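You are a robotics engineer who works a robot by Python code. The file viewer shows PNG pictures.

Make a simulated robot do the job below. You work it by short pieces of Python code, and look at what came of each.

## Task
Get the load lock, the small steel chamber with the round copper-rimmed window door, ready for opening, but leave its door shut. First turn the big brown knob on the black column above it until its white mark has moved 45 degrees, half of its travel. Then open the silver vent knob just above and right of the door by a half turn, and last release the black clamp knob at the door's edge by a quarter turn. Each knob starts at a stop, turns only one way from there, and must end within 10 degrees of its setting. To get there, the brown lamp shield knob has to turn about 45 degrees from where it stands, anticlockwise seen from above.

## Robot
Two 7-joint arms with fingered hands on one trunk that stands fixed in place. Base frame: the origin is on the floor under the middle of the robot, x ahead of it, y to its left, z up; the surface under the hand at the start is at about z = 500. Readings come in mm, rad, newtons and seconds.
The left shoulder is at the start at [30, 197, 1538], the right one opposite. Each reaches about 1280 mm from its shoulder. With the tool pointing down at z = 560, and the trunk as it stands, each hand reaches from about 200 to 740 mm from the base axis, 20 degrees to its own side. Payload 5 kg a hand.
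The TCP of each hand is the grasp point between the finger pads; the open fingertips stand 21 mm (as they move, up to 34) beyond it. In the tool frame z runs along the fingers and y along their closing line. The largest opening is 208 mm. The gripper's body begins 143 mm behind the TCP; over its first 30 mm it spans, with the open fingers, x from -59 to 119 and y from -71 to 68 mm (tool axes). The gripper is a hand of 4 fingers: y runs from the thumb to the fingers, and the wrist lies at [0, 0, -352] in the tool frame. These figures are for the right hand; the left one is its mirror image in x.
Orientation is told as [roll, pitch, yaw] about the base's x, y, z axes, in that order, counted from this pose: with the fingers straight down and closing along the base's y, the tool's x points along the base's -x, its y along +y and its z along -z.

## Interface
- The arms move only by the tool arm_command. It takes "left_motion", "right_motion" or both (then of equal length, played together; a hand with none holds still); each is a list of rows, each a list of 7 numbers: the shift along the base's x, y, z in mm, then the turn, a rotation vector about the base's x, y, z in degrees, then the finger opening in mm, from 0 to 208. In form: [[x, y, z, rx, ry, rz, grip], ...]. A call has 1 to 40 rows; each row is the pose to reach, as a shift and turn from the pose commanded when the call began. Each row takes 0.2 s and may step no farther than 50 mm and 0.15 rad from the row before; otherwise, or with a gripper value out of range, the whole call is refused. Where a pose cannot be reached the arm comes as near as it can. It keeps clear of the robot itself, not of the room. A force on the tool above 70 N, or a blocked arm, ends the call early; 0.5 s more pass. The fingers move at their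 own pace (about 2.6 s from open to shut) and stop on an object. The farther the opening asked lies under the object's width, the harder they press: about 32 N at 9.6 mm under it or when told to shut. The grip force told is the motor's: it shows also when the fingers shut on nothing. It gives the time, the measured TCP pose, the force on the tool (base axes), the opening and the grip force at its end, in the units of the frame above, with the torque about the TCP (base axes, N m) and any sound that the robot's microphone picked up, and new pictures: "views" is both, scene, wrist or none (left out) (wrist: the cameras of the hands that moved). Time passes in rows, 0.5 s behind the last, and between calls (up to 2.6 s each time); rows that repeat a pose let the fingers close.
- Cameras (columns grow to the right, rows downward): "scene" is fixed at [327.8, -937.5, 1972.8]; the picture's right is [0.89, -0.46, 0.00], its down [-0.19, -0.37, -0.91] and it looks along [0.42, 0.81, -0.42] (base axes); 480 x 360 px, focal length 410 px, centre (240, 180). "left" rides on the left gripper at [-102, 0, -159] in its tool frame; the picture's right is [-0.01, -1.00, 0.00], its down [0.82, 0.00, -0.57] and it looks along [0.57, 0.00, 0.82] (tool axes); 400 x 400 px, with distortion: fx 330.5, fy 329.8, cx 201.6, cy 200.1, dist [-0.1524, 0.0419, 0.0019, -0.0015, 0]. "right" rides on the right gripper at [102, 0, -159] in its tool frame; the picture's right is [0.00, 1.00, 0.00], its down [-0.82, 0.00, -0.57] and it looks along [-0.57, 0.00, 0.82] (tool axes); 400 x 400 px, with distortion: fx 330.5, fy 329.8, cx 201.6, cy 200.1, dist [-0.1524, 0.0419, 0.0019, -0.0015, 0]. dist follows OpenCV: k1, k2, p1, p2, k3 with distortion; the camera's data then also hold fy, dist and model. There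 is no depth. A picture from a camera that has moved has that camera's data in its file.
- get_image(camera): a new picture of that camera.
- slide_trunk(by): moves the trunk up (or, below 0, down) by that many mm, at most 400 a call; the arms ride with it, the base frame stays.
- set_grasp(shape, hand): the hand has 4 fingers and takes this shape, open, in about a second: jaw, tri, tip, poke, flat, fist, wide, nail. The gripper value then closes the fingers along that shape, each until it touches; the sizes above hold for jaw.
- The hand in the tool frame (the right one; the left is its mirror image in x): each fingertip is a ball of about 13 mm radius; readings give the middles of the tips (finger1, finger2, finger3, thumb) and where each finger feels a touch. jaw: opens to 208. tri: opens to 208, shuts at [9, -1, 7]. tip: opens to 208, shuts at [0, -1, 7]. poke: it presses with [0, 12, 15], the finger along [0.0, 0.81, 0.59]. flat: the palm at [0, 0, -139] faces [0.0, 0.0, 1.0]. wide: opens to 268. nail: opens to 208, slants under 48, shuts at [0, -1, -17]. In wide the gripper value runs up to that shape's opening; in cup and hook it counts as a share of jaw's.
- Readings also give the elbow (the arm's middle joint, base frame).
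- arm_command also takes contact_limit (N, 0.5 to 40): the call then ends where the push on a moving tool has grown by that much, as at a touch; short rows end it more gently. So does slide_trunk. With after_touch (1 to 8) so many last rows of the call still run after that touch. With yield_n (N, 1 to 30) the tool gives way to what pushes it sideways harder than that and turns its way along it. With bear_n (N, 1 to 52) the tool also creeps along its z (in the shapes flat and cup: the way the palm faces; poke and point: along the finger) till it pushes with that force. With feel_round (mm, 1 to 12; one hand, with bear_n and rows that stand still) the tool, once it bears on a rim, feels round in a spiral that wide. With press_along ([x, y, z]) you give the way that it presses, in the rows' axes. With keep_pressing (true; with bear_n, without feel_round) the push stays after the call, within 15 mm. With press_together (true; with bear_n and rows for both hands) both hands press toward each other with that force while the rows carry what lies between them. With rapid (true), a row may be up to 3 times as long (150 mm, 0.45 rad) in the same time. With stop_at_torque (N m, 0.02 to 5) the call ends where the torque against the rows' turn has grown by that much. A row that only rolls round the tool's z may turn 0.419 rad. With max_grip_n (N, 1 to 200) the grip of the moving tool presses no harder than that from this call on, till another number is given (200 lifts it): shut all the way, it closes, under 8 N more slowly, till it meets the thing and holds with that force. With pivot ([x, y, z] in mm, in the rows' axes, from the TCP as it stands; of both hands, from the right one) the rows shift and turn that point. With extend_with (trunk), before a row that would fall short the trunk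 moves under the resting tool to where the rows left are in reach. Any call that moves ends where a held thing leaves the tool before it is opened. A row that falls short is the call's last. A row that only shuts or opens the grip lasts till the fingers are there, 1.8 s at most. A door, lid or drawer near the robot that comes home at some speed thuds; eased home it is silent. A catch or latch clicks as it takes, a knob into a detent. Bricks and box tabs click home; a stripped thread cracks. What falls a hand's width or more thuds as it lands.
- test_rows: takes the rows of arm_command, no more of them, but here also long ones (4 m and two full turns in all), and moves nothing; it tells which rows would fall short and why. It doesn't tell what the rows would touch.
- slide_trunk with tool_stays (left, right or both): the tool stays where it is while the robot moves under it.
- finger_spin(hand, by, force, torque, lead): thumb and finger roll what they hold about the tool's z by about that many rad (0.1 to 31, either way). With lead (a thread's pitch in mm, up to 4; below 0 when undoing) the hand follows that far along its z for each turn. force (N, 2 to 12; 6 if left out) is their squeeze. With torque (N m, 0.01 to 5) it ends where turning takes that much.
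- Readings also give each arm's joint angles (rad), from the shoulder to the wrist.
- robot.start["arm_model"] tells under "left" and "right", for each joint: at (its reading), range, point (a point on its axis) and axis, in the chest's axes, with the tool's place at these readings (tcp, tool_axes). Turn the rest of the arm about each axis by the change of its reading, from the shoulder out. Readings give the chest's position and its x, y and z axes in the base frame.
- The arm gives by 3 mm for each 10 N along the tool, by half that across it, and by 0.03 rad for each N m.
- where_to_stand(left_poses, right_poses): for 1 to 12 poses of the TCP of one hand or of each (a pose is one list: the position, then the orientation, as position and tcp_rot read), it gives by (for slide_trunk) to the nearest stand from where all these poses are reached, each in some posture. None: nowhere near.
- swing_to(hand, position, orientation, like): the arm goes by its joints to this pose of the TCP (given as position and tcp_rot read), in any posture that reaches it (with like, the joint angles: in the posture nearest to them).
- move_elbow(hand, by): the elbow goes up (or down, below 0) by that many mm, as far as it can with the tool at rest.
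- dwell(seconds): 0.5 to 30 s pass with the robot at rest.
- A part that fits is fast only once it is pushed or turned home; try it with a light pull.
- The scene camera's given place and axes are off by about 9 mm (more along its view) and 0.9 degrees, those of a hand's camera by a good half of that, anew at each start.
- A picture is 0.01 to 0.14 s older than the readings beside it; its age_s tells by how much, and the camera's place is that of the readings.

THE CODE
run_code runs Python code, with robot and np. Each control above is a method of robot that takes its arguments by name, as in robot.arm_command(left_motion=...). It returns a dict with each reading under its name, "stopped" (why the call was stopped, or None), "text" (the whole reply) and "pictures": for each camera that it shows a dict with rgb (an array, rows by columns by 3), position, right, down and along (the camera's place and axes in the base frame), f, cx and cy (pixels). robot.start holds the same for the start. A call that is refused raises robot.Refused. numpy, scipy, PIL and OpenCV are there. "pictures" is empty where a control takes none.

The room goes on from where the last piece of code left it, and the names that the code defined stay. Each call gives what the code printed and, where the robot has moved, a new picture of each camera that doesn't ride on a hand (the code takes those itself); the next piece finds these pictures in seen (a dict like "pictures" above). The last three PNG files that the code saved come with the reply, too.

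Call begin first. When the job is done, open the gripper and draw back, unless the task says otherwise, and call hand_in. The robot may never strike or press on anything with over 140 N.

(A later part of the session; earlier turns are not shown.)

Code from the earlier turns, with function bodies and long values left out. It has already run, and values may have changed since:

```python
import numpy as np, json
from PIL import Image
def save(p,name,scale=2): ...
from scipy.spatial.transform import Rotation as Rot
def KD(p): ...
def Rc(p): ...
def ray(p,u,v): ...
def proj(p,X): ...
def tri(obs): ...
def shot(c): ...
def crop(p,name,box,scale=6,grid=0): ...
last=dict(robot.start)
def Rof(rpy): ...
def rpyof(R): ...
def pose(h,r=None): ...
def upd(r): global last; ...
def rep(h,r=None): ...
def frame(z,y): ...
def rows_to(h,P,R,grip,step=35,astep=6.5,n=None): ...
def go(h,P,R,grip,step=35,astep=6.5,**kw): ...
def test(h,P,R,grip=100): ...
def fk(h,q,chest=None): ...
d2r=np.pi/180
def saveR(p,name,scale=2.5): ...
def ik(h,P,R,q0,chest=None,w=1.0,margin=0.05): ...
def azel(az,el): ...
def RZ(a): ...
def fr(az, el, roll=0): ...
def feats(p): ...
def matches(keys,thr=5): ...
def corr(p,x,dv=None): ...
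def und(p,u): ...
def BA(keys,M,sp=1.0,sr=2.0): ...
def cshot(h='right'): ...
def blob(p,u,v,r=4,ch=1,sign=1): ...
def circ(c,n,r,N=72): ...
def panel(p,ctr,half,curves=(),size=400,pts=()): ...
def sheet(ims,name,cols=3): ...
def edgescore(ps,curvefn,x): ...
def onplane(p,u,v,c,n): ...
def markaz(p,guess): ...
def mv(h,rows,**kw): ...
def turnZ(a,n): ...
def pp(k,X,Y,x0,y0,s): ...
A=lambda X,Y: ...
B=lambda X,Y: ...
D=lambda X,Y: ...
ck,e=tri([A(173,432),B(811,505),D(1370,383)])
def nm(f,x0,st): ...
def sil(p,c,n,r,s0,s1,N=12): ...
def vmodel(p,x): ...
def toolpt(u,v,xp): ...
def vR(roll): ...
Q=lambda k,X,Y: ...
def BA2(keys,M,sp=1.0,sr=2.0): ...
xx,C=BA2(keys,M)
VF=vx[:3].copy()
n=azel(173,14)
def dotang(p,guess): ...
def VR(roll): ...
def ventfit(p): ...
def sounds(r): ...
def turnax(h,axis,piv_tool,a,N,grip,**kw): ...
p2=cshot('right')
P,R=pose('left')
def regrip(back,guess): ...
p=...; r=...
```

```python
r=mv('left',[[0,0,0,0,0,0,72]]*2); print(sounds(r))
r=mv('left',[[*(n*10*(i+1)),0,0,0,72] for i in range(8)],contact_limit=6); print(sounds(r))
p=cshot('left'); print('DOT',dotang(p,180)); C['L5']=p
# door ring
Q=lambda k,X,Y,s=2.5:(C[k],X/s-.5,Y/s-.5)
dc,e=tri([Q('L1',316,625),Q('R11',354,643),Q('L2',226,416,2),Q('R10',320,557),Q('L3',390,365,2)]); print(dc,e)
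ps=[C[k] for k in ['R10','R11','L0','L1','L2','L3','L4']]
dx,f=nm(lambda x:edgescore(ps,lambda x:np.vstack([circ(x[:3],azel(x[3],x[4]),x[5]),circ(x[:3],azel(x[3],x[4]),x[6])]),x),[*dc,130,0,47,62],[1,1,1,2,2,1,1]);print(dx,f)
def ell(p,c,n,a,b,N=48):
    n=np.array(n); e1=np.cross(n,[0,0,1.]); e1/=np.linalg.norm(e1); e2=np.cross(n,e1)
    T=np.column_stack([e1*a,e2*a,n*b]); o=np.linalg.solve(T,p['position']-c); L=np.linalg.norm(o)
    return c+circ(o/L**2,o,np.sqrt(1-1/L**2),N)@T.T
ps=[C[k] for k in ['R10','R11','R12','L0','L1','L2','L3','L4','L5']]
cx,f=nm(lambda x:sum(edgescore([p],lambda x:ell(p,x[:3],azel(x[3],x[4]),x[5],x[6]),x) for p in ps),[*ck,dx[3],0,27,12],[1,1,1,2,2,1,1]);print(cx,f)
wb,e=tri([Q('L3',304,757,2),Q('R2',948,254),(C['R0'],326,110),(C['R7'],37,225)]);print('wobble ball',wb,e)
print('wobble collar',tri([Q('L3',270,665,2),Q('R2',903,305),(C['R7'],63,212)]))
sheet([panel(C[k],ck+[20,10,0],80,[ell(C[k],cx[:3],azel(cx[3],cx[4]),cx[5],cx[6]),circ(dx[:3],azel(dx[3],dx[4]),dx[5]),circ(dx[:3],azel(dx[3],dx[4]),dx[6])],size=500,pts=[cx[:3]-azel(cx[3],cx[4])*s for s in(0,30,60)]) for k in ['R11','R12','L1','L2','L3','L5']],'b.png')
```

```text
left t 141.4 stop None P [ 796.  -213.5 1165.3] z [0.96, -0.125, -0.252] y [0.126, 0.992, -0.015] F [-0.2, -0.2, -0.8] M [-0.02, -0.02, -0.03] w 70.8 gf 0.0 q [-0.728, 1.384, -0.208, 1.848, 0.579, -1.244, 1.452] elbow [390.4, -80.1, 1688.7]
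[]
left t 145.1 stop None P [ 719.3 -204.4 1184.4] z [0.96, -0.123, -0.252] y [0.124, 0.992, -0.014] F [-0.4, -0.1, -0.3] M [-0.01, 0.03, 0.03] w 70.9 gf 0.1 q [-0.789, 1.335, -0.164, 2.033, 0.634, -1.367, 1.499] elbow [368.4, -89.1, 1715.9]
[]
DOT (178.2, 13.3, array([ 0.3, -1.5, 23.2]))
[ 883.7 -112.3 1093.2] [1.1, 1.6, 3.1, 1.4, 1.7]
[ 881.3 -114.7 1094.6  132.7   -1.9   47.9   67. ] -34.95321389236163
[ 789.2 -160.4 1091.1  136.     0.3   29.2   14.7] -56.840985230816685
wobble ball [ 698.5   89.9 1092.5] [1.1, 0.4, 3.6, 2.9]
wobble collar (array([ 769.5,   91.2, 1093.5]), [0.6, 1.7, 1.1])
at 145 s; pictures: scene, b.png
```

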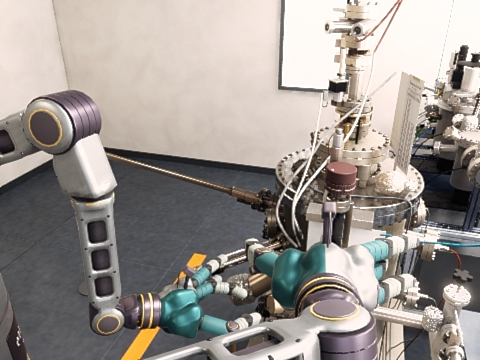

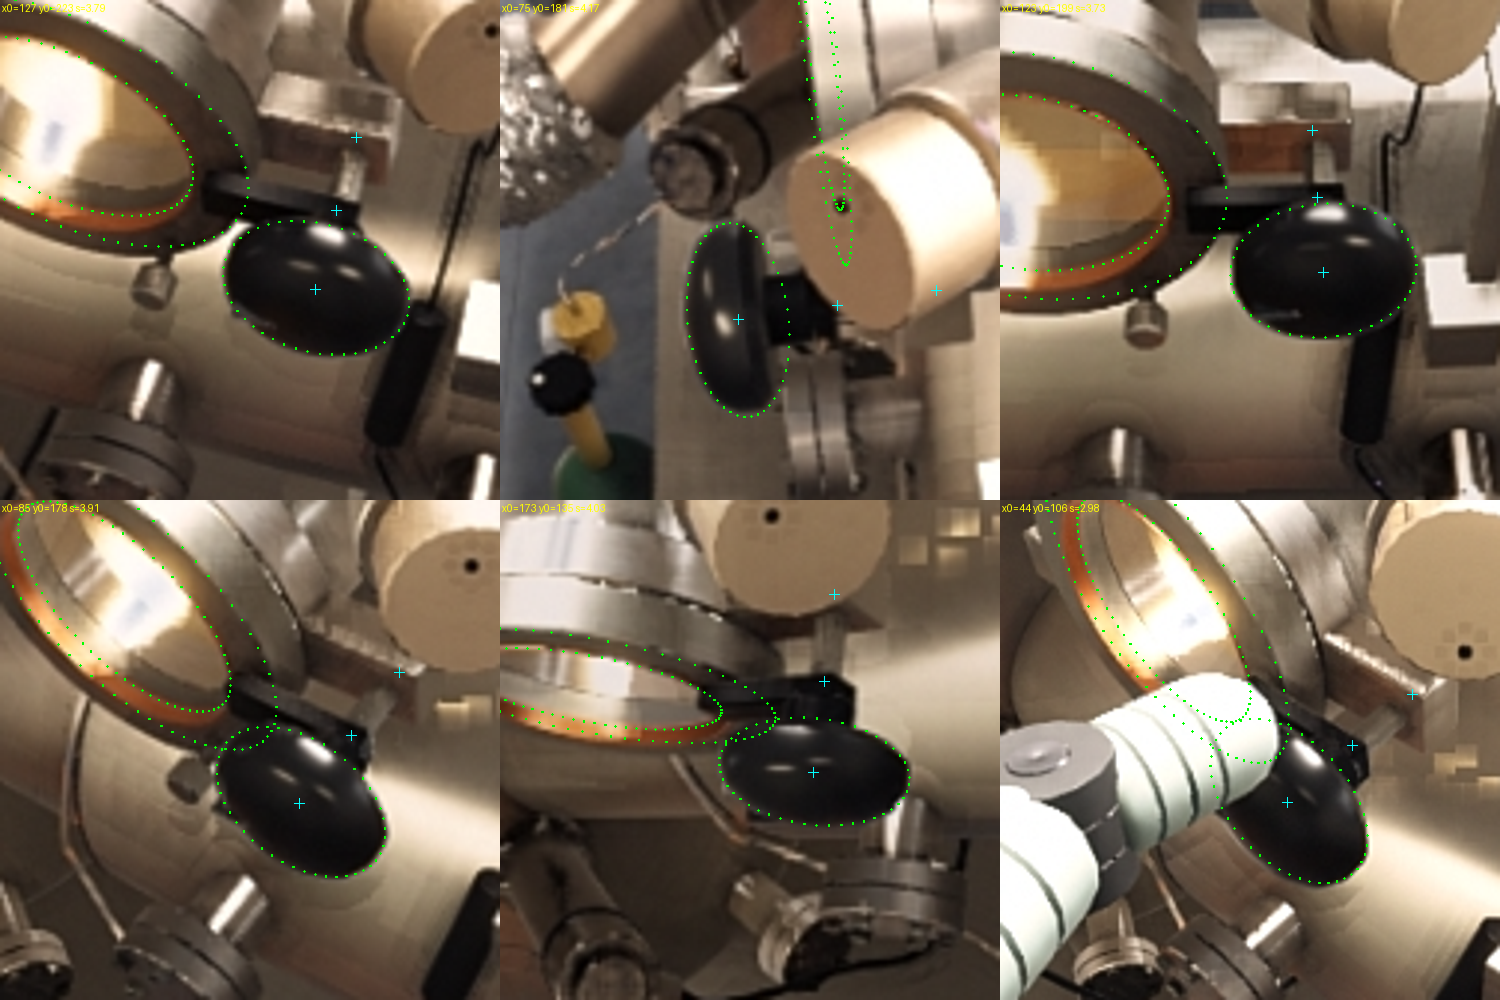

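```python
CK=np.array([789.2,-160.4,1091.6]); m=azel(134.5,0); lc=np.cross(m,[0,0,1.]); uc=np.array([0,0,1.])
def cf(X): X=np.array(X)-CK; return np.array([X@m,X@lc,X@uc])
print('lc',lc*100)
for nme,o in {'redcap':[Q('L1',628,905),Q('R11',615,975),Q('R10',437,965),Q('R12',350,930)],
 'block':[Q('L1',620,715),Q('R11',643,797),Q('L3',643,372,2)],
 'port':[Q('L1',381,882),Q('R11',390,885),Q('L2',262,598,2)],
 'smallknob':[Q('L1',405,716),Q('R11',419,748),Q('L2',267,499,2)],
 'redblock':[Q('L1',150,538),Q('R11',218,530),Q('L2',155,308,2)]}.items():
    X,e=tri(o); print(nme,X,cf(X),e)
print('wobble',cf(wb),'door',cf(dx[:3]),'vent',cf(VF))
TIPC=np.array([0,-1.2,6.3])
def CR(roll,el=0): return fr(-45.5,el,roll)
q=np.array(last['left_joint angles'])
for P,R in [(CK+70*m+[0,0,130],CR(40,-10)),(CK+60*m+[0,0,60],CR(80)),(CK,CR(80)),(CK,CR(-10))]:
    q,e,ea=ik('left',P,R,q); print(np.round(q,2).tolist(),round(e,1),fk('left',q)[2][3])
P0,Rn=pose('left'); rows=[]
for P,R in [(CK+80*m+[0,0,130],CR(40,-10)),(CK+60*m+[0,0,60],CR(80)),(CK+60*m,CR(80)),(CK,CR(80)),(CK,CR(35)),(CK,CR(-10))]:
    rows.append([*(P-R@TIPC-P0),*Rot.from_matrix(R@Rn.T).as_rotvec(degrees=True),85])
print(robot.test_rows(left_motion=np.array(rows).tolist())['text'])
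```

```text
lc [71.3 70.1 -0. ]
redcap [ 722.2 -192.   873. ] [  24.4  -69.9 -218.6] [1.7, 2.4, 0.8, 1.5]
block [ 777.  -230.4 1002.2] [-41.4 -57.8 -89.4] [4.3, 4.2, 8.4]
port [850.6 -93.9 877.8] [   4.4   90.4 -213.8] [4.2, 2.9, 7.0]
smallknob [ 839.6 -125.7 1046.2] [-10.5  60.3 -45.4] [0.2, 0.4, 0.6]
redblock [ 956.6  -72.7 1134.9] [-54.7 180.9  43.3] [0.6, 1.3, 1.9]
wobble [242.1 110.8   0.9] door [-32.   97.7   3. ] vent [-38.4 -38.   75.1]
[-0.75, 1.47, -0.87, 2.1, -0.37, -1.72, 1.36] 0.0 [ 405.2  -83.9 1656.6]
[-0.73, 1.81, -0.89, 1.89, -0.03, -1.91, 0.8] 0.0 [ 394.9 -119.3 1500.7]
[-0.69, 1.89, -0.86, 1.66, 0.0, -1.76, 0.76] 0.0 [ 396.4 -110.  1459.4]
[-0.39, 1.64, -0.53, 1.66, -0.41, -1.68, 1.92] 0.0 [ 479.1   19.1 1524.9]
every row is in reach
left fingertips at the last pose, as now bent (base frame): [[890.0, -24.0, 1100.0], [826.0, -127.0, 1083.0], [881.0, -32.0, 1027.0], [753.0, -195.0, 1101.0]]
at 145 s; pictures: scene
```

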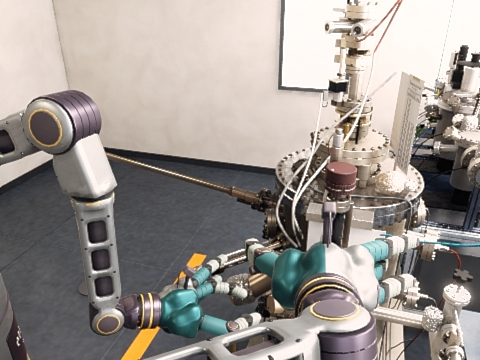

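```python
go('left',[705,-160,1250],fr(-25,-12,20),86,step=20)
go('left',CK+80*m+[0,0,135]-15*lc,CR(50,-8),86,step=20)
go('left',CK+65*m+[0,0,90]-20*lc,CR(80,-3),86,step=15)
p2=cshot('right'); saveR(p2,'b.png',2.5); p=cshot('left'); saveR(p,'a.png',2)
```

```text
left t 146.6 stop None P [ 704.8 -160.2 1248.6] z [0.884, -0.417, -0.212] y [0.467, 0.819, 0.334] F [0.0, 0.3, 0.2] M [-0.02, -0.03, -0.01] w 85.1 gf 0.1 q [-0.84, 1.236, -0.473, 2.279, 0.127, -1.454, 1.403] elbow [355.0, -74.4, 1765.3]
left t 148.6 stop None P [ 721.5 -112.8 1229.4] z [0.694, -0.708, -0.131] y [0.527, 0.376, 0.762] F [0.0, -0.4, -0.1] M [-0.01, -0.01, 0.01] w 85.1 gf 0.0 q [-0.777, 1.504, -0.873, 2.149, -0.311, -1.812, 1.189] elbow [396.0, -94.1, 1645.5]
left t 150.0 stop None P [ 728.7 -128.2 1180.8] z [0.699, -0.713, -0.047] y [0.156, 0.088, 0.984] F [0.2, 0.1, 0.3] M [-0.04, 0.04, 0.02] w 85.1 gf 0.0 q [-0.805, 1.745, -0.89, 2.007, -0.063, -1.895, 0.799] elbow [377.5, -133.1, 1544.3]
at 150 s; pictures: scene, b.png, a.png
```

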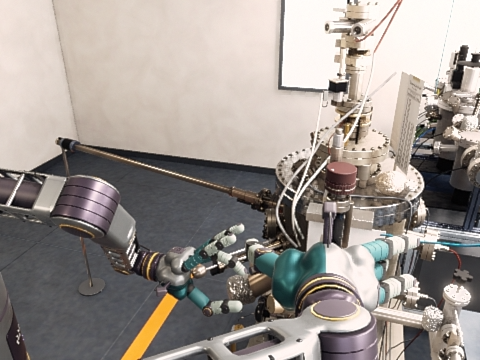

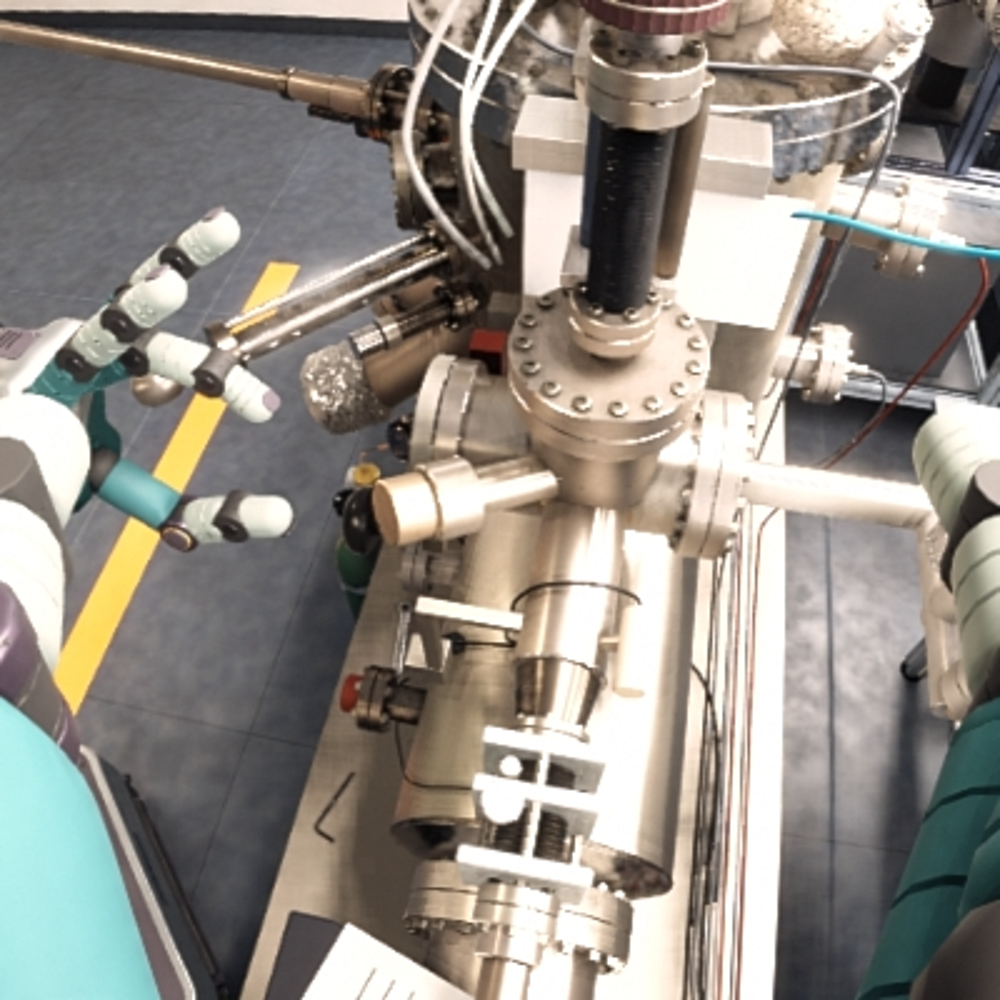

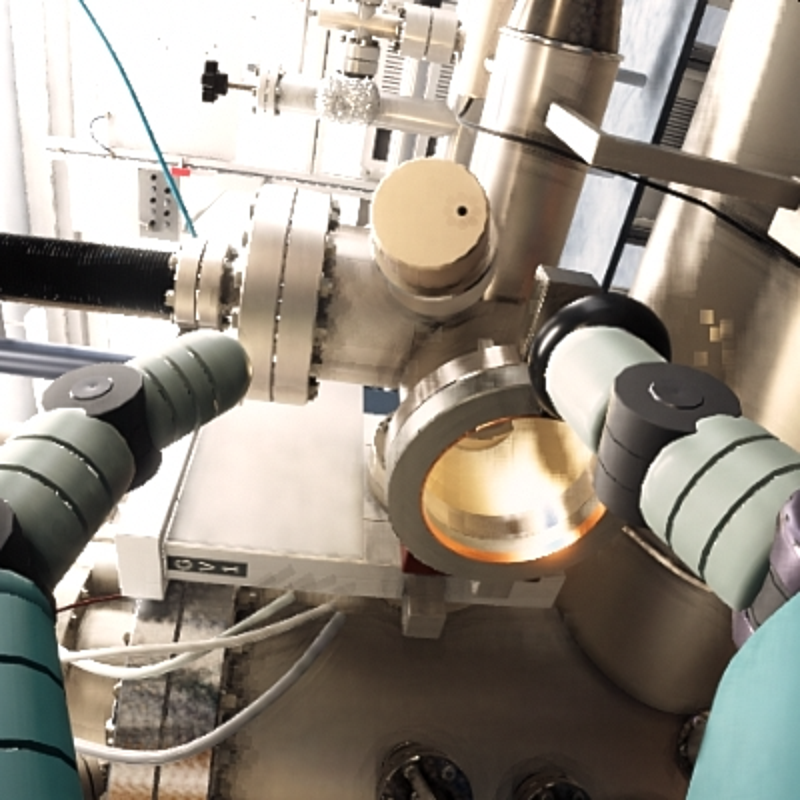

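```python
R=CR(80); Pc=CK-R@TIPC
r=go('left',Pc+60*m-20*lc,R,86,step=10,contact_limit=4)
if not r['stopped']: r=go('left',Pc+45*m,R,86,step=6,contact_limit=4)
def clampfit(p):
    x,f=nm(lambda x:edgescore([p],lambda x:ell(p,CK+x[0]*lc+x[1]*uc,m,x[2],x[3],72),x),[0,0,29.3,14],[1,1,.5,1]); return CK+x[0]*lc+x[1]*uc,x
p=cshot('left'); c,x=clampfit(p); P,Rn=pose('left'); print(x,'in tool',Rn.T@(c-P))
panel(p,CK,110,[ell(p,c,m,x[2],x[3])],size=800).save('a.png')
p2=cshot('right'); saveR(p2,'b.png',2.5)
```

```text
left t 153.9 stop None P [ 730.4 -127.8 1091. ] z [0.704, -0.71, -0.001] y [0.128, 0.126, 0.984] F [0.6, 0.0, 0.1] M [-0.04, 0.04, -0.06] w 85.1 gf 0.1 q [-0.646, 1.845, -0.778, 1.813, -0.061, -1.911, 0.66] elbow [410.4, -93.2, 1479.0]
left t 155.3 stop None P [ 753.3 -122.6 1093. ] z [0.7, -0.714, -0.002] y [0.123, 0.118, 0.985] F [-0.6, 0.1, 0.1] M [0.01, 0.01, -0.01] w 85.1 gf 0.1 q [-0.586, 1.813, -0.775, 1.759, -0.134, -1.874, 0.618] elbow [424.9, -71.5, 1486.4]
[-0.9  0.8 28.9 14.9] in tool [-1.6 -0.8 52.1]
at 155 s; pictures: scene, a.png, b.png
```

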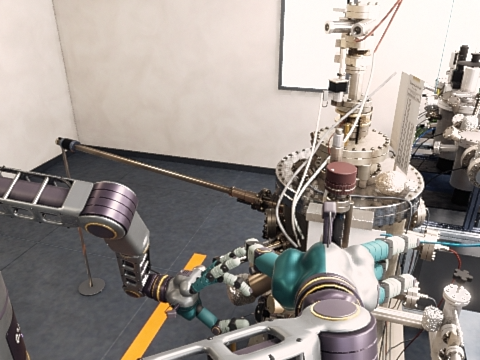

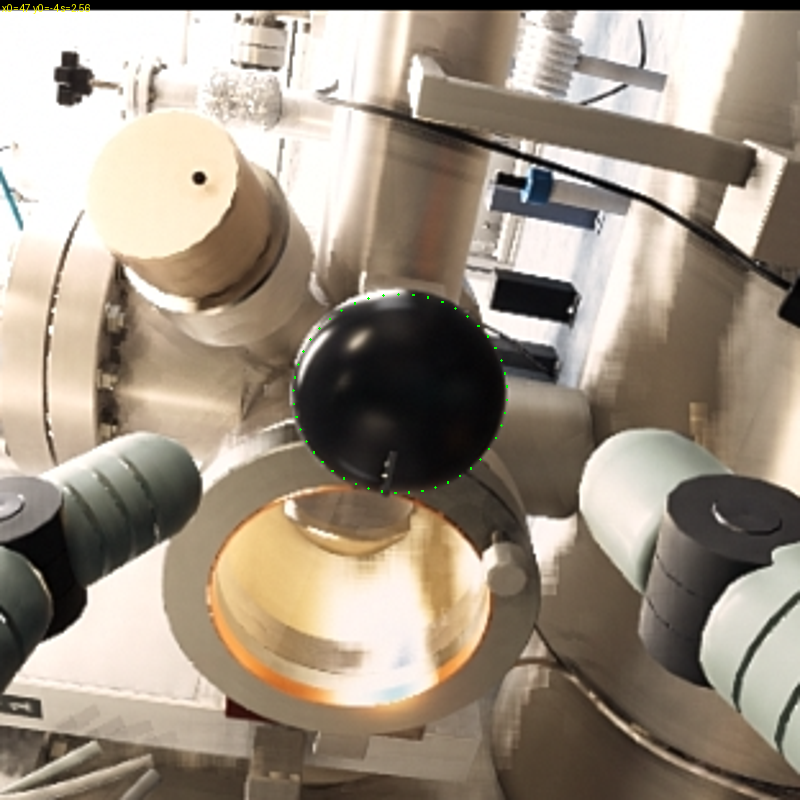

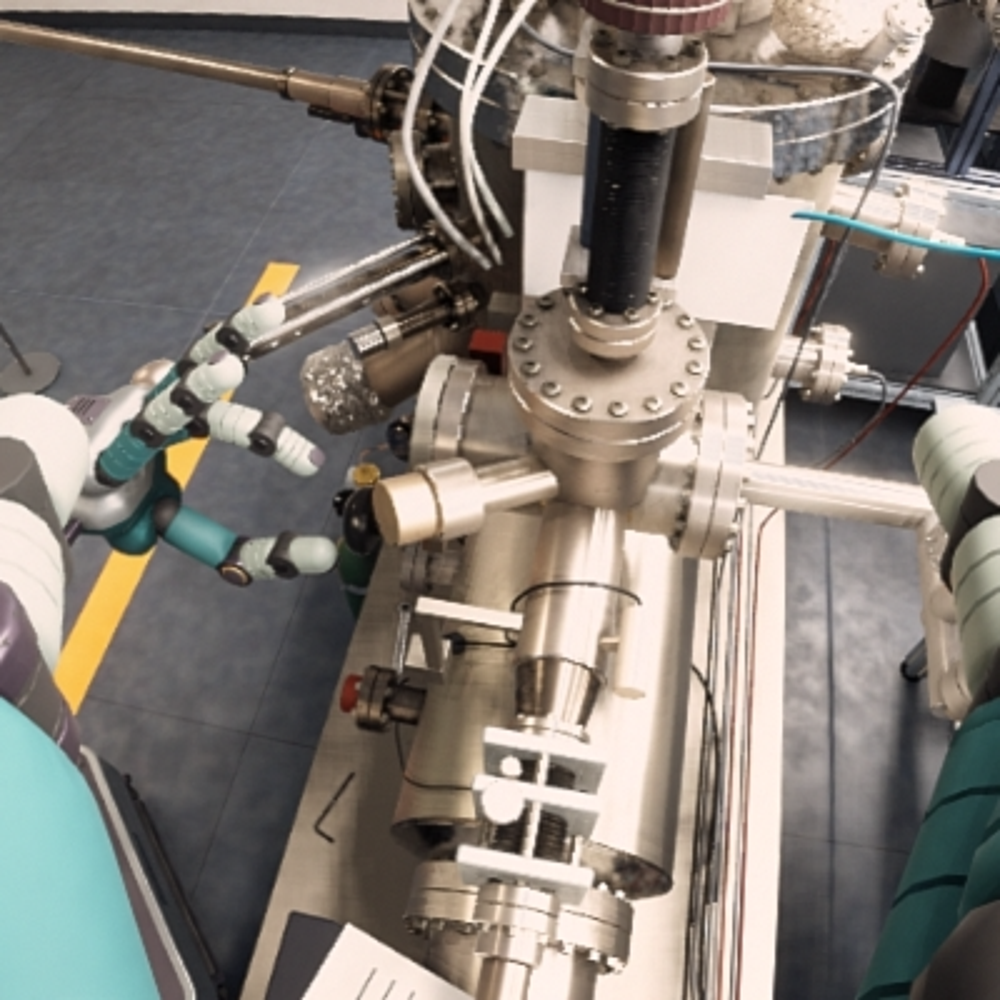

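```python
C['L6']=p
P,Rn=pose('left'); d=Rn@np.array([-1.4,0.4,45.6])
r=mv('left',[[*(d*(i+1)/8),0,0,0,84] for i in range(8)],contact_limit=4)
p=cshot('left'); c,x=clampfit(p); P,Rn=pose('left'); print(x,'in tool',Rn.T@(c-P))
panel(p,CK,90,[ell(p,c,m,x[2],x[3])],size=700).save('a.png')
p2=cshot('right'); panel(p2,CK,150,size=700,pts=[CK]).save('b.png')
if not r['stopped']:
    mv('left',[[0,0,0,0,0,0,70]]*2)
    r=mv('left',[[0,0,0,0,0,0,38]]*6,max_grip_n=18); print(r.get('left_touch'),r['left_fingertips'],r.get('left_mean force'),sounds(r))
    p=cshot('left'); panel(p,CK,90,size=700).save('c.png'); C['L7']=p
```

```text
left t 157.6 stop None P [ 783.4 -158.6 1094.5] z [0.698, -0.716, -0.002] y [0.123, 0.118, 0.985] F [0.8, 0.0, 0.8] M [0.03, 0.03, 0.0] w 83.4 gf 0.1 q [-0.6, 1.799, -0.754, 1.676, -0.134, -1.772, 0.616] elbow [420.9, -69.9, 1495.7]
[-3.   1.4 28.5 21.9] in tool [ 0.1 -1.5  5.4]
left t 158.9 stop None P [ 783.2 -158.1 1094.4] z [0.699, -0.715, -0.004] y [0.123, 0.115, 0.986] F [0.6, -0.1, 0.6] M [-0.01, -0.03, 0.0] w 68.1 gf 0.0 q [-0.6, 1.798, -0.754, 1.679, -0.134, -1.772, 0.616] elbow [420.9, -69.9, 1495.7]
left t 161.2 stop None P [ 784.9 -157.  1094. ] z [0.699, -0.715, 0.0] y [0.124, 0.121, 0.985] F [1.2, -2.4, -1.5] M [-0.06, 0.0, -0.01] w 49.3 gf 17.9 q [-0.599, 1.799, -0.754, 1.676, -0.133, -1.773, 0.616] elbow [425.1, -69.8, 1496.6]
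[None, [-1.2, 24.5, 6.6], None, [1.0, -28.4, 5.8]] [[-37.1, 124.4, 5.6], [1.0, 34.6, 6.7], [37.5, 127.1, 4.8], [0.3, -39.3, 5.3]] [0.73, -1.68, -0.14] []
at 161 s; pictures: scene, a.png, b.png, c.png
```

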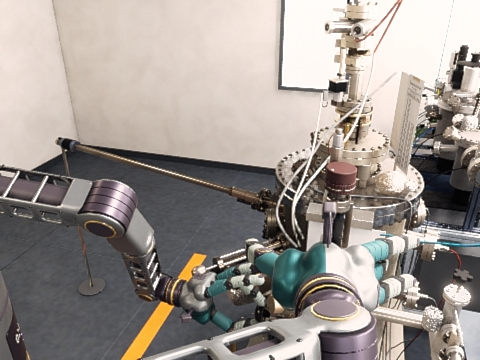

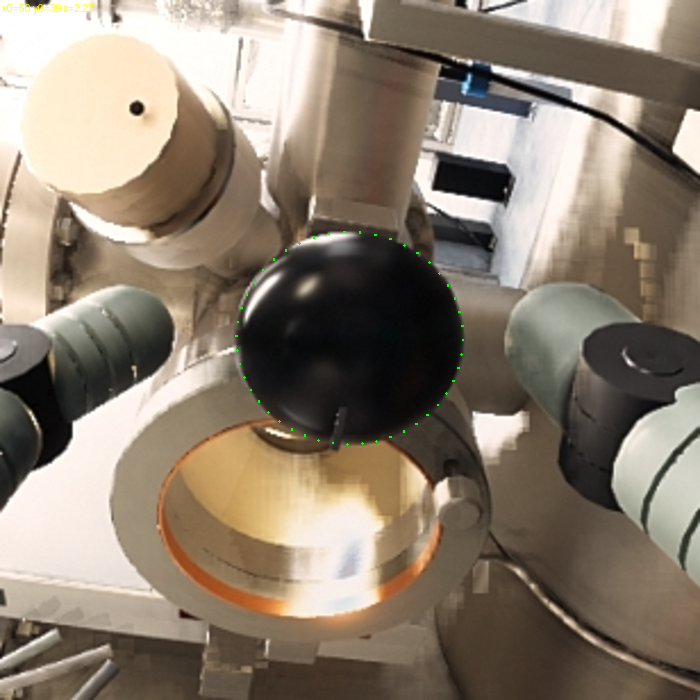

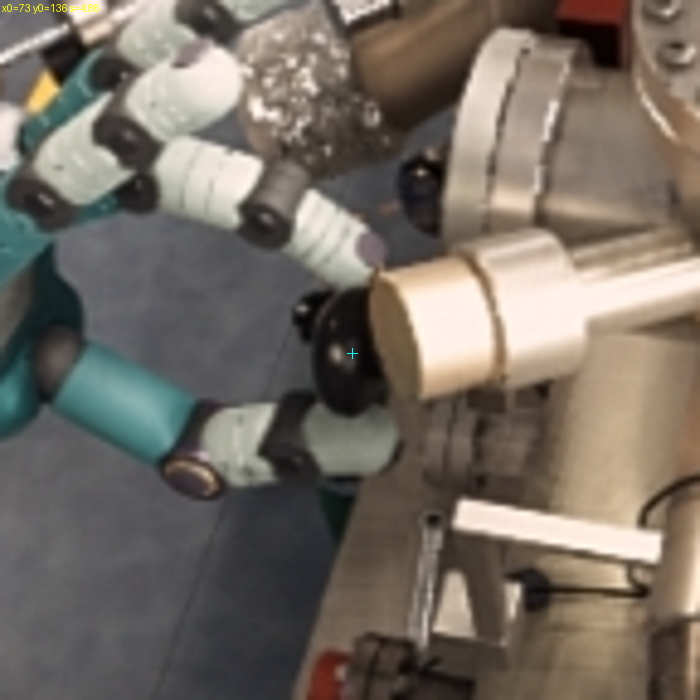

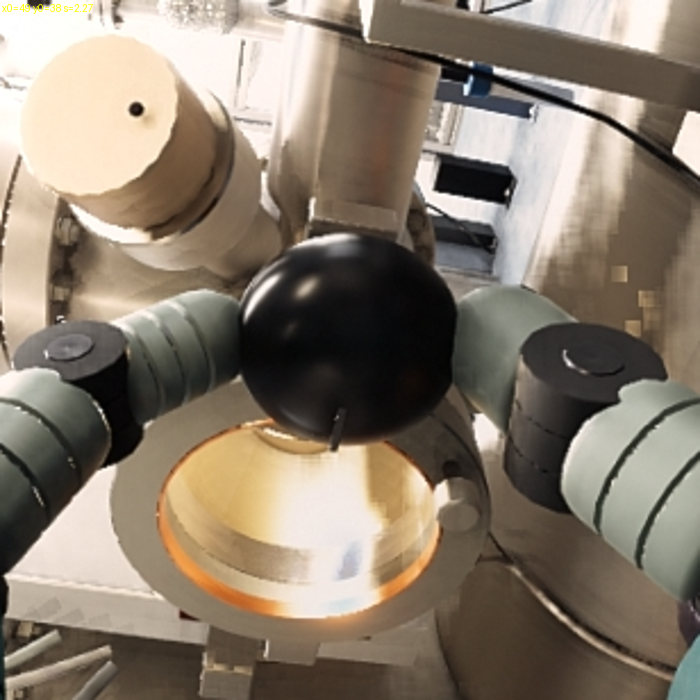

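```python
def rawcrop(p,box,s=5):
    return Image.fromarray(np.asarray(p['rgb']).astype('uint8')).crop(box).resize(((box[2]-box[0])*s,(box[3]-box[1])*s),Image.BICUBIC).point(lambda v:int(255*(v/255)**0.6))
Rstart=pose('left')[1]
r=turnax('left',m,[0,-2.0,6.3],10,10,38,stop_at_torque=0.3)
p=cshot('left'); box=(135,125,275,265)
print('hand turned',Rot.from_matrix(pose('left')[1]@Rstart.T).as_rotvec(degrees=True)@m)
sheet([rawcrop(C['L7'],box),rawcrop(p,box)],'a.png',2)
```

```text
left t 163.7 stop None P [ 785.1 -156.7 1094. ] z [0.698, -0.716, 0.004] y [0.239, 0.239, 0.941] F [-1.2, -2.0, 0.7] M [-0.11, -0.13, 0.0] w 48.8 gf 18.1 q [-0.557, 1.768, -0.712, 1.67, -0.188, -1.768, 0.735] elbow [437.7, -50.3, 1504.1]
touch [None, [-0.6, 25.1, 7.2], None, [1.0, -28.4, 4.9]] Maxis -0.016 []
hand turned 9.798388276925678
at 164 s; pictures: scene, a.png
```

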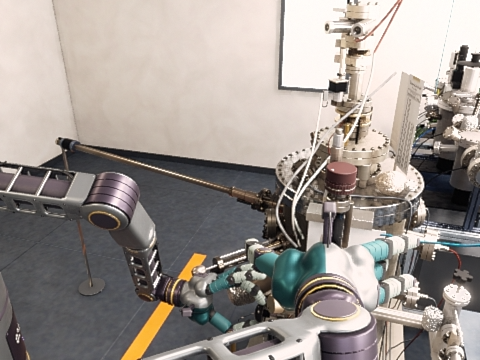

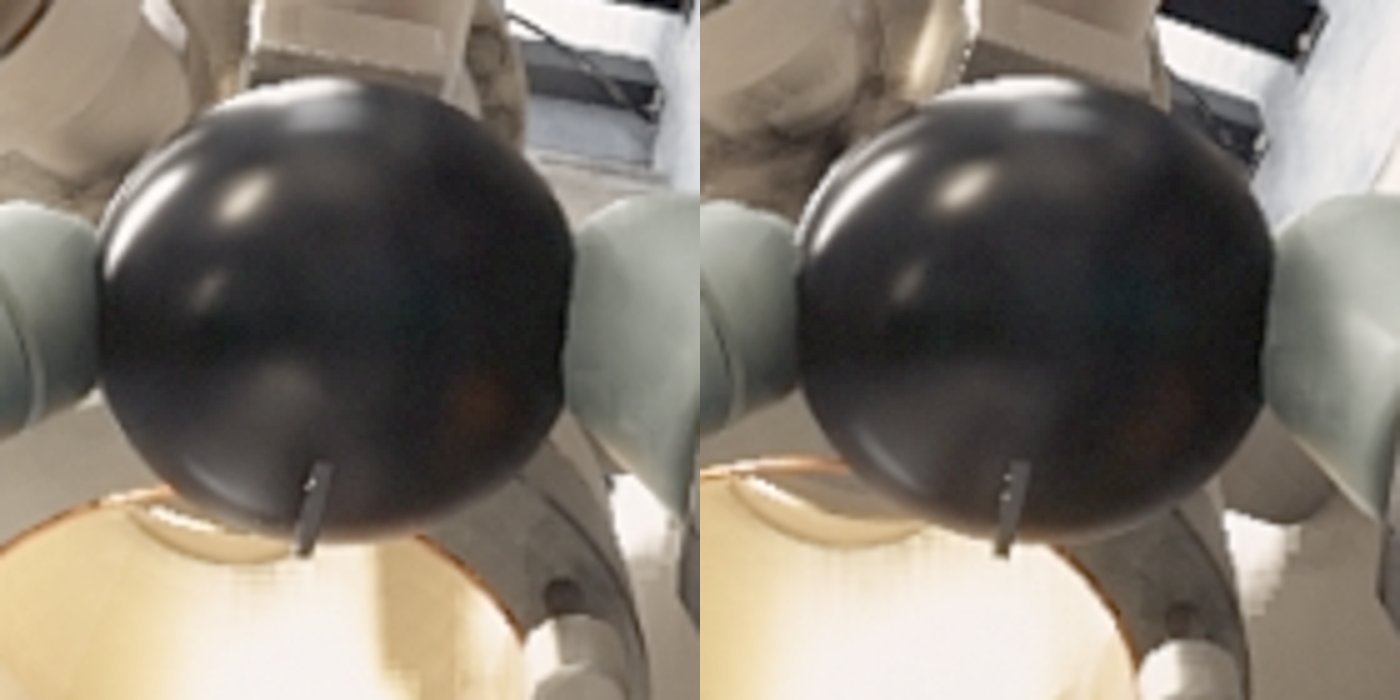

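```python
def turned(): return float(Rot.from_matrix(pose('left')[1]@Rstart.T).as_rotvec(degrees=True)@m)
for a in (22,22,22):
    r=turnax('left',m,[0,-2.0,6.3],a,9,38,stop_at_torque=0.4); print('turned',turned(),r.get('left_mean force'))
    if r['stopped'] or np.linalg.norm(r['left_contact_force'])>9: break
p=cshot('left'); sheet([rawcrop(C['L7'],box),rawcrop(p,box)],'a.png',2); saveR(p,'c.png',2)
p2=cshot('right'); saveR(p2,'b.png',2.5)
```

```text
left t 165.7 stop None P [ 785.1 -156.  1095. ] z [0.703, -0.712, 0.004] y [0.471, 0.47, 0.746] F [-0.8, -1.9, 0.3] M [-0.02, -0.03, 0.03] w 48.9 gf 18.0 q [-0.478, 1.709, -0.628, 1.669, -0.29, -1.74, 1.012] elbow [458.0, -18.5, 1518.3]
touch [None, [-1.2, 25.0, 8.2], None, [0.7, -27.7, 5.6]] Maxis -0.007 []
turned 31.742286286249655 None
left t 168.0 stop None P [ 785.4 -155.6 1094.5] z [0.701, -0.713, 0.006] y [0.638, 0.631, 0.441] F [0.1, -1.4, 2.4] M [-0.15, -0.11, 0.1] w 48.1 gf 18.4 q [-0.393, 1.658, -0.541, 1.663, -0.398, -1.707, 1.299] elbow [473.0, 16.3, 1527.7]
touch [None, [-0.5, 24.8, 7.8], None, [0.7, -28.4, 5.5]] Maxis 0.027 []
turned 53.860227930406175 None
left t 170.0 stop None P [ 786.3 -155.9 1094.4] z [0.702, -0.712, 0.004] y [0.71, 0.701, 0.074] F [0.4, -0.9, 2.3] M [0.02, -0.06, 0.16] w 48.1 gf 18.3 q [-0.311, 1.611, -0.454, 1.665, -0.492, -1.66, 1.59] elbow [491.3, 55.7, 1534.0]
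touch [None, [-0.3, 25.3, 7.3], None, [0.8, -26.6, 5.1]] Maxis -0.057 []
turned 75.80866966170106 None
at 170 s; pictures: scene, a.png, c.png, b.png
```

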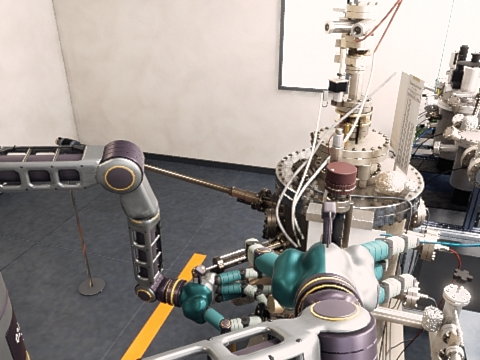

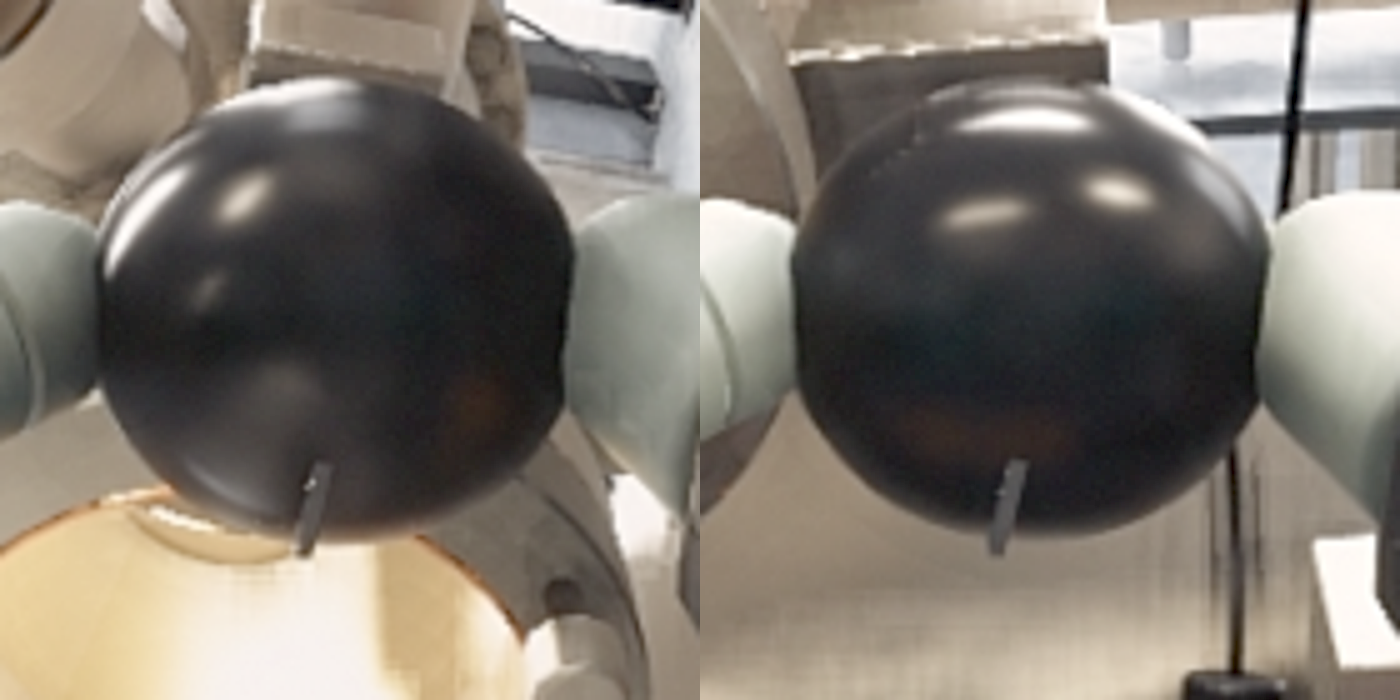

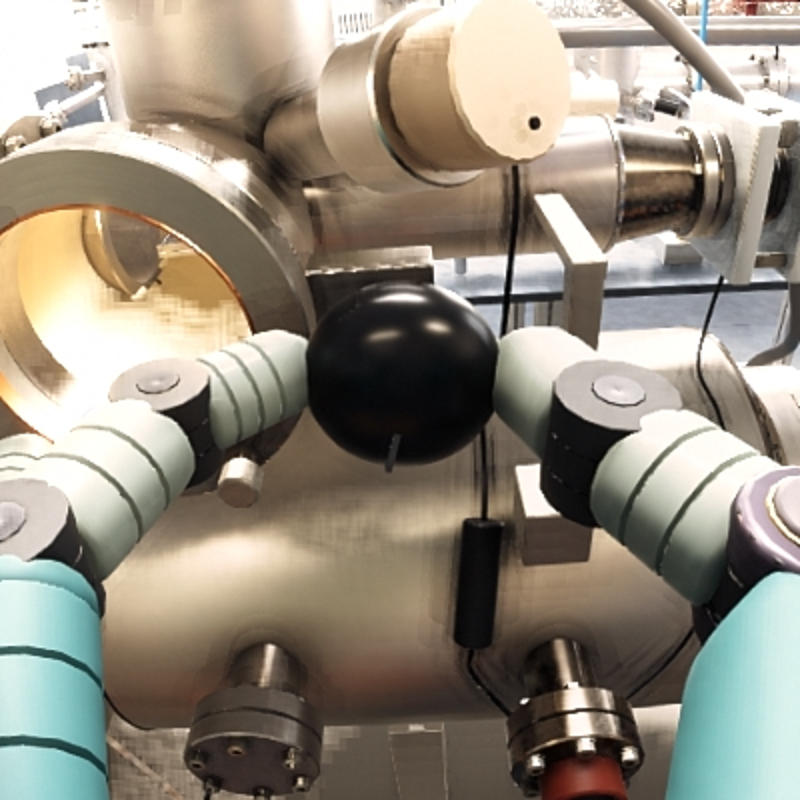

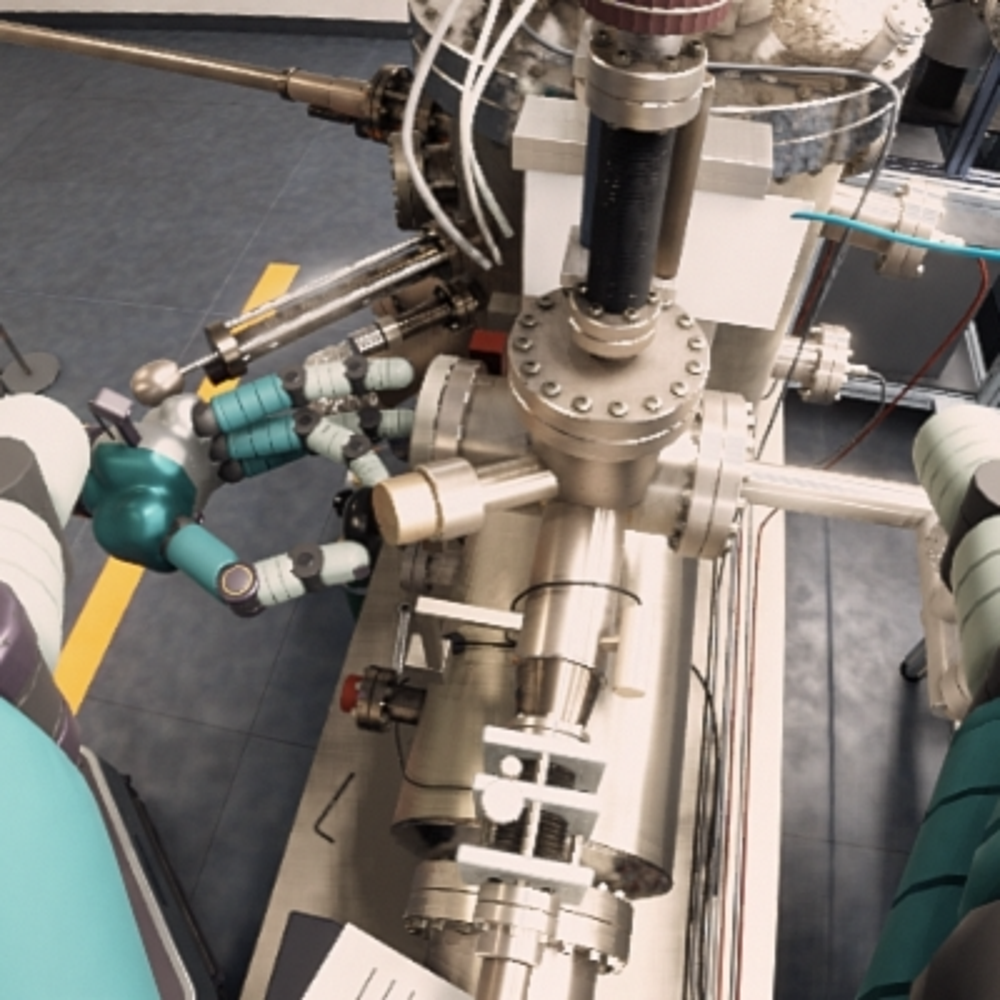

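```python
r=turnax('left',m,[0,-1.5,6.3],90-turned(),12,38,stop_at_torque=0.25); print('turned',turned())
p=cshot('left'); i1=rawcrop(p,box)
r=mv('left',[[0,0,0,0,0,0,82]]*2); print(sounds(r))
p=cshot('left'); i2=rawcrop(p,box)
r=mv('left',[[*(m*6*(i+1)),0,0,0,82] for i in range(5)],contact_limit=4); print(sounds(r))
p=cshot('left'); sheet([i1,i2],'a.png',2); saveR(p,'c.png',2); C['L8']=p
```

```text
left t 172.8 stop None P [ 786.3 -155.8 1094. ] z [0.702, -0.712, 0.003] y [0.702, 0.691, -0.171] F [1.7, -0.6, 3.2] M [0.04, -0.03, 0.14] w 47.7 gf 17.9 q [-0.255, 1.607, -0.401, 1.646, -0.543, -1.63, 1.785] elbow [496.8, 79.4, 1540.4]
touch [None, [-1.4, 24.9, 8.6], None, [1.2, -27.0, 5.2]] Maxis -0.049 []
turned 89.87170199640029
left t 175.6 stop None P [ 786.8 -156.2 1094.2] z [0.703, -0.711, 0.003] y [0.701, 0.692, -0.172] F [-0.8, 0.3, 0.6] M [0.02, 0.01, -0.02] w 81.4 gf 0.0 q [-0.255, 1.606, -0.398, 1.648, -0.539, -1.628, 1.782] elbow [496.8, 79.4, 1540.4]
[]
left t 177.2 stop None P [ 763.5 -134.3 1090.8] z [0.701, -0.713, -0.001] y [0.702, 0.69, -0.173] F [0.5, 0.0, 0.0] M [0.02, 0.03, 0.05] w 81.4 gf 0.0 q [-0.236, 1.599, -0.414, 1.705, -0.571, -1.681, 1.763] elbow [498.3, 86.3, 1538.3]
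[]
at 177 s; pictures: scene, a.png, c.png
```

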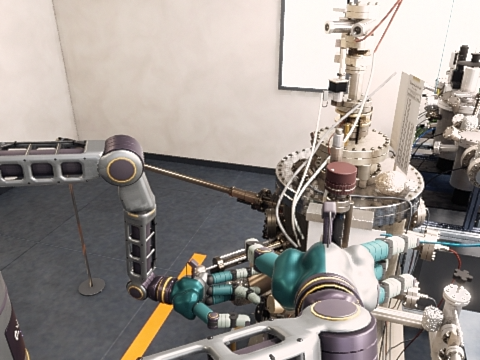

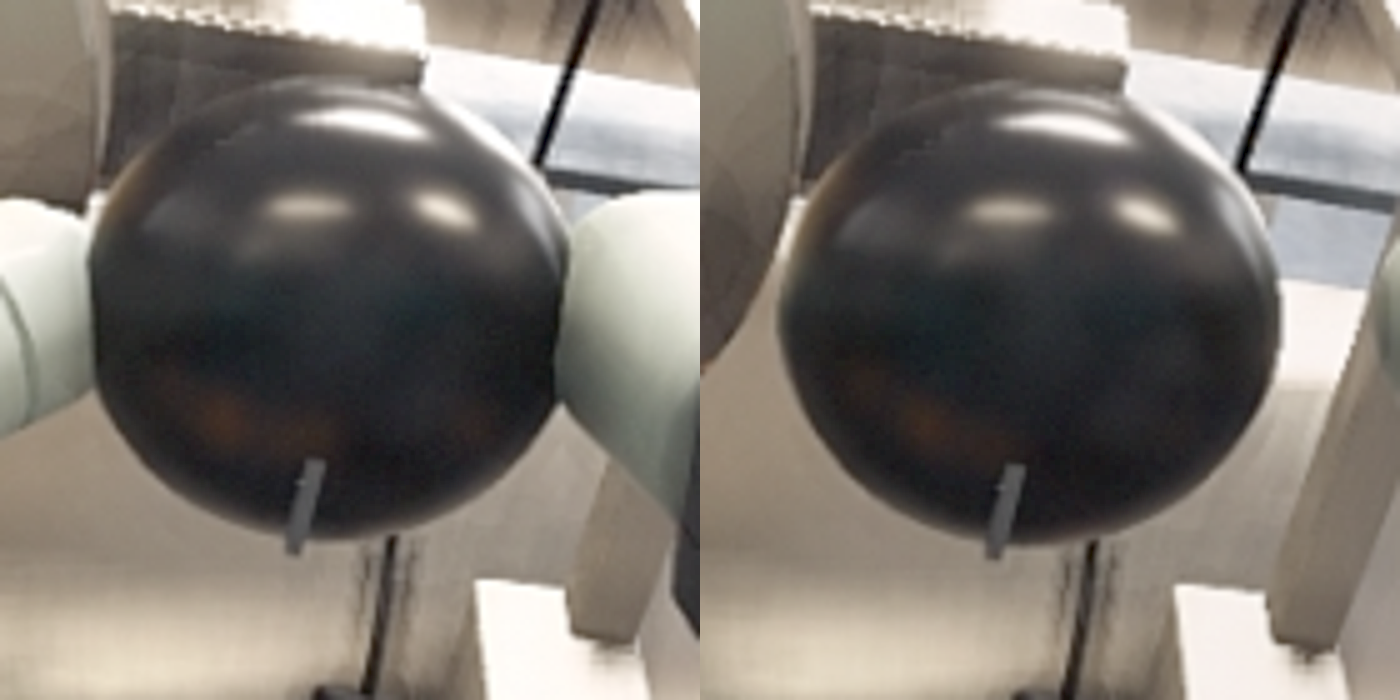

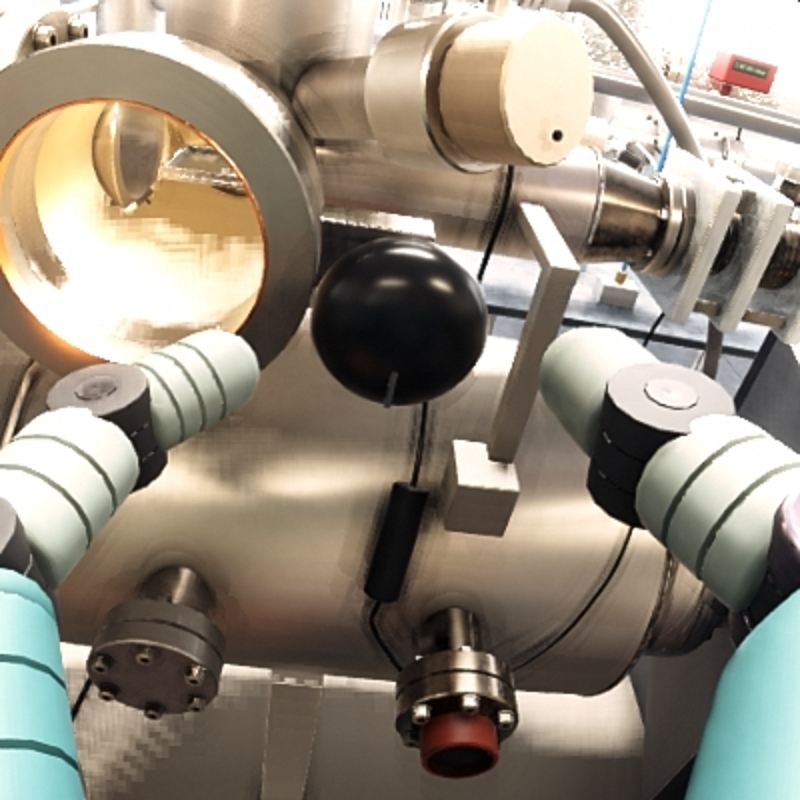

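```python
r=go('left',CK+58*m-22*lc+[0,0,15],CR(15),82,step=8,astep=4,contact_limit=4)
if not r['stopped']:
    r=go('left',CK+68*m-25*lc+[0,0,120],CR(15,-5),82,step=15,contact_limit=4)
if not r['stopped']:
    go('left',[740,-90,1290],fr(-47,-8,0),208,step=20); robot.dwell(seconds=2)
    p=cshot('left'); C['L9']=p; print('vent dot',dotang(p,180))
    dn=azel(dx[3],dx[4])
    sheet([panel(q,CK+[40,10,20],130,[circ(dx[:3],dn,dx[5]),circ(dx[:3],dn,dx[6])],size=750) for q in (C['L1'],p)],'a.png',2)
```

```text
left t 179.1 stop None P [ 733.2 -134.4 1108.9] z [0.697, -0.717, -0.002] y [0.693, 0.673, 0.257] F [-0.1, -0.9, 0.3] M [-0.02, -0.01, 0.0] w 81.4 gf 0.1 q [-0.36, 1.62, -0.508, 1.806, -0.463, -1.796, 1.4] elbow [479.2, 36.0, 1547.1]
left t 183.7 stop None P [ 724.  -129.8 1210.6] z [0.704, -0.705, -0.085] y [0.699, 0.668, 0.254] F [-0.5, 0.2, -0.7] M [0.03, 0.0, 0.03] w 81.5 gf 0.0 q [-0.483, 1.37, -0.552, 2.072, -0.483, -1.71, 1.433] elbow [461.8, 27.0, 1677.9]
left t 185.2 stop None P [ 739.8  -89.7 1291. ] z [0.673, -0.726, -0.141] y [0.734, 0.679, 0.001] F [0.6, 0.6, 0.1] M [0.0, -0.04, -0.01] w 198.2 gf 0.0 q [-0.468, 1.136, -0.616, 2.149, -0.681, -1.562, 1.731] elbow [440.1, 86.5, 1773.3]
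vent dot (-178.1, 13.1, array([-0.3, -0.7, 23.4]))
at 187 s; pictures: scene, a.png
```

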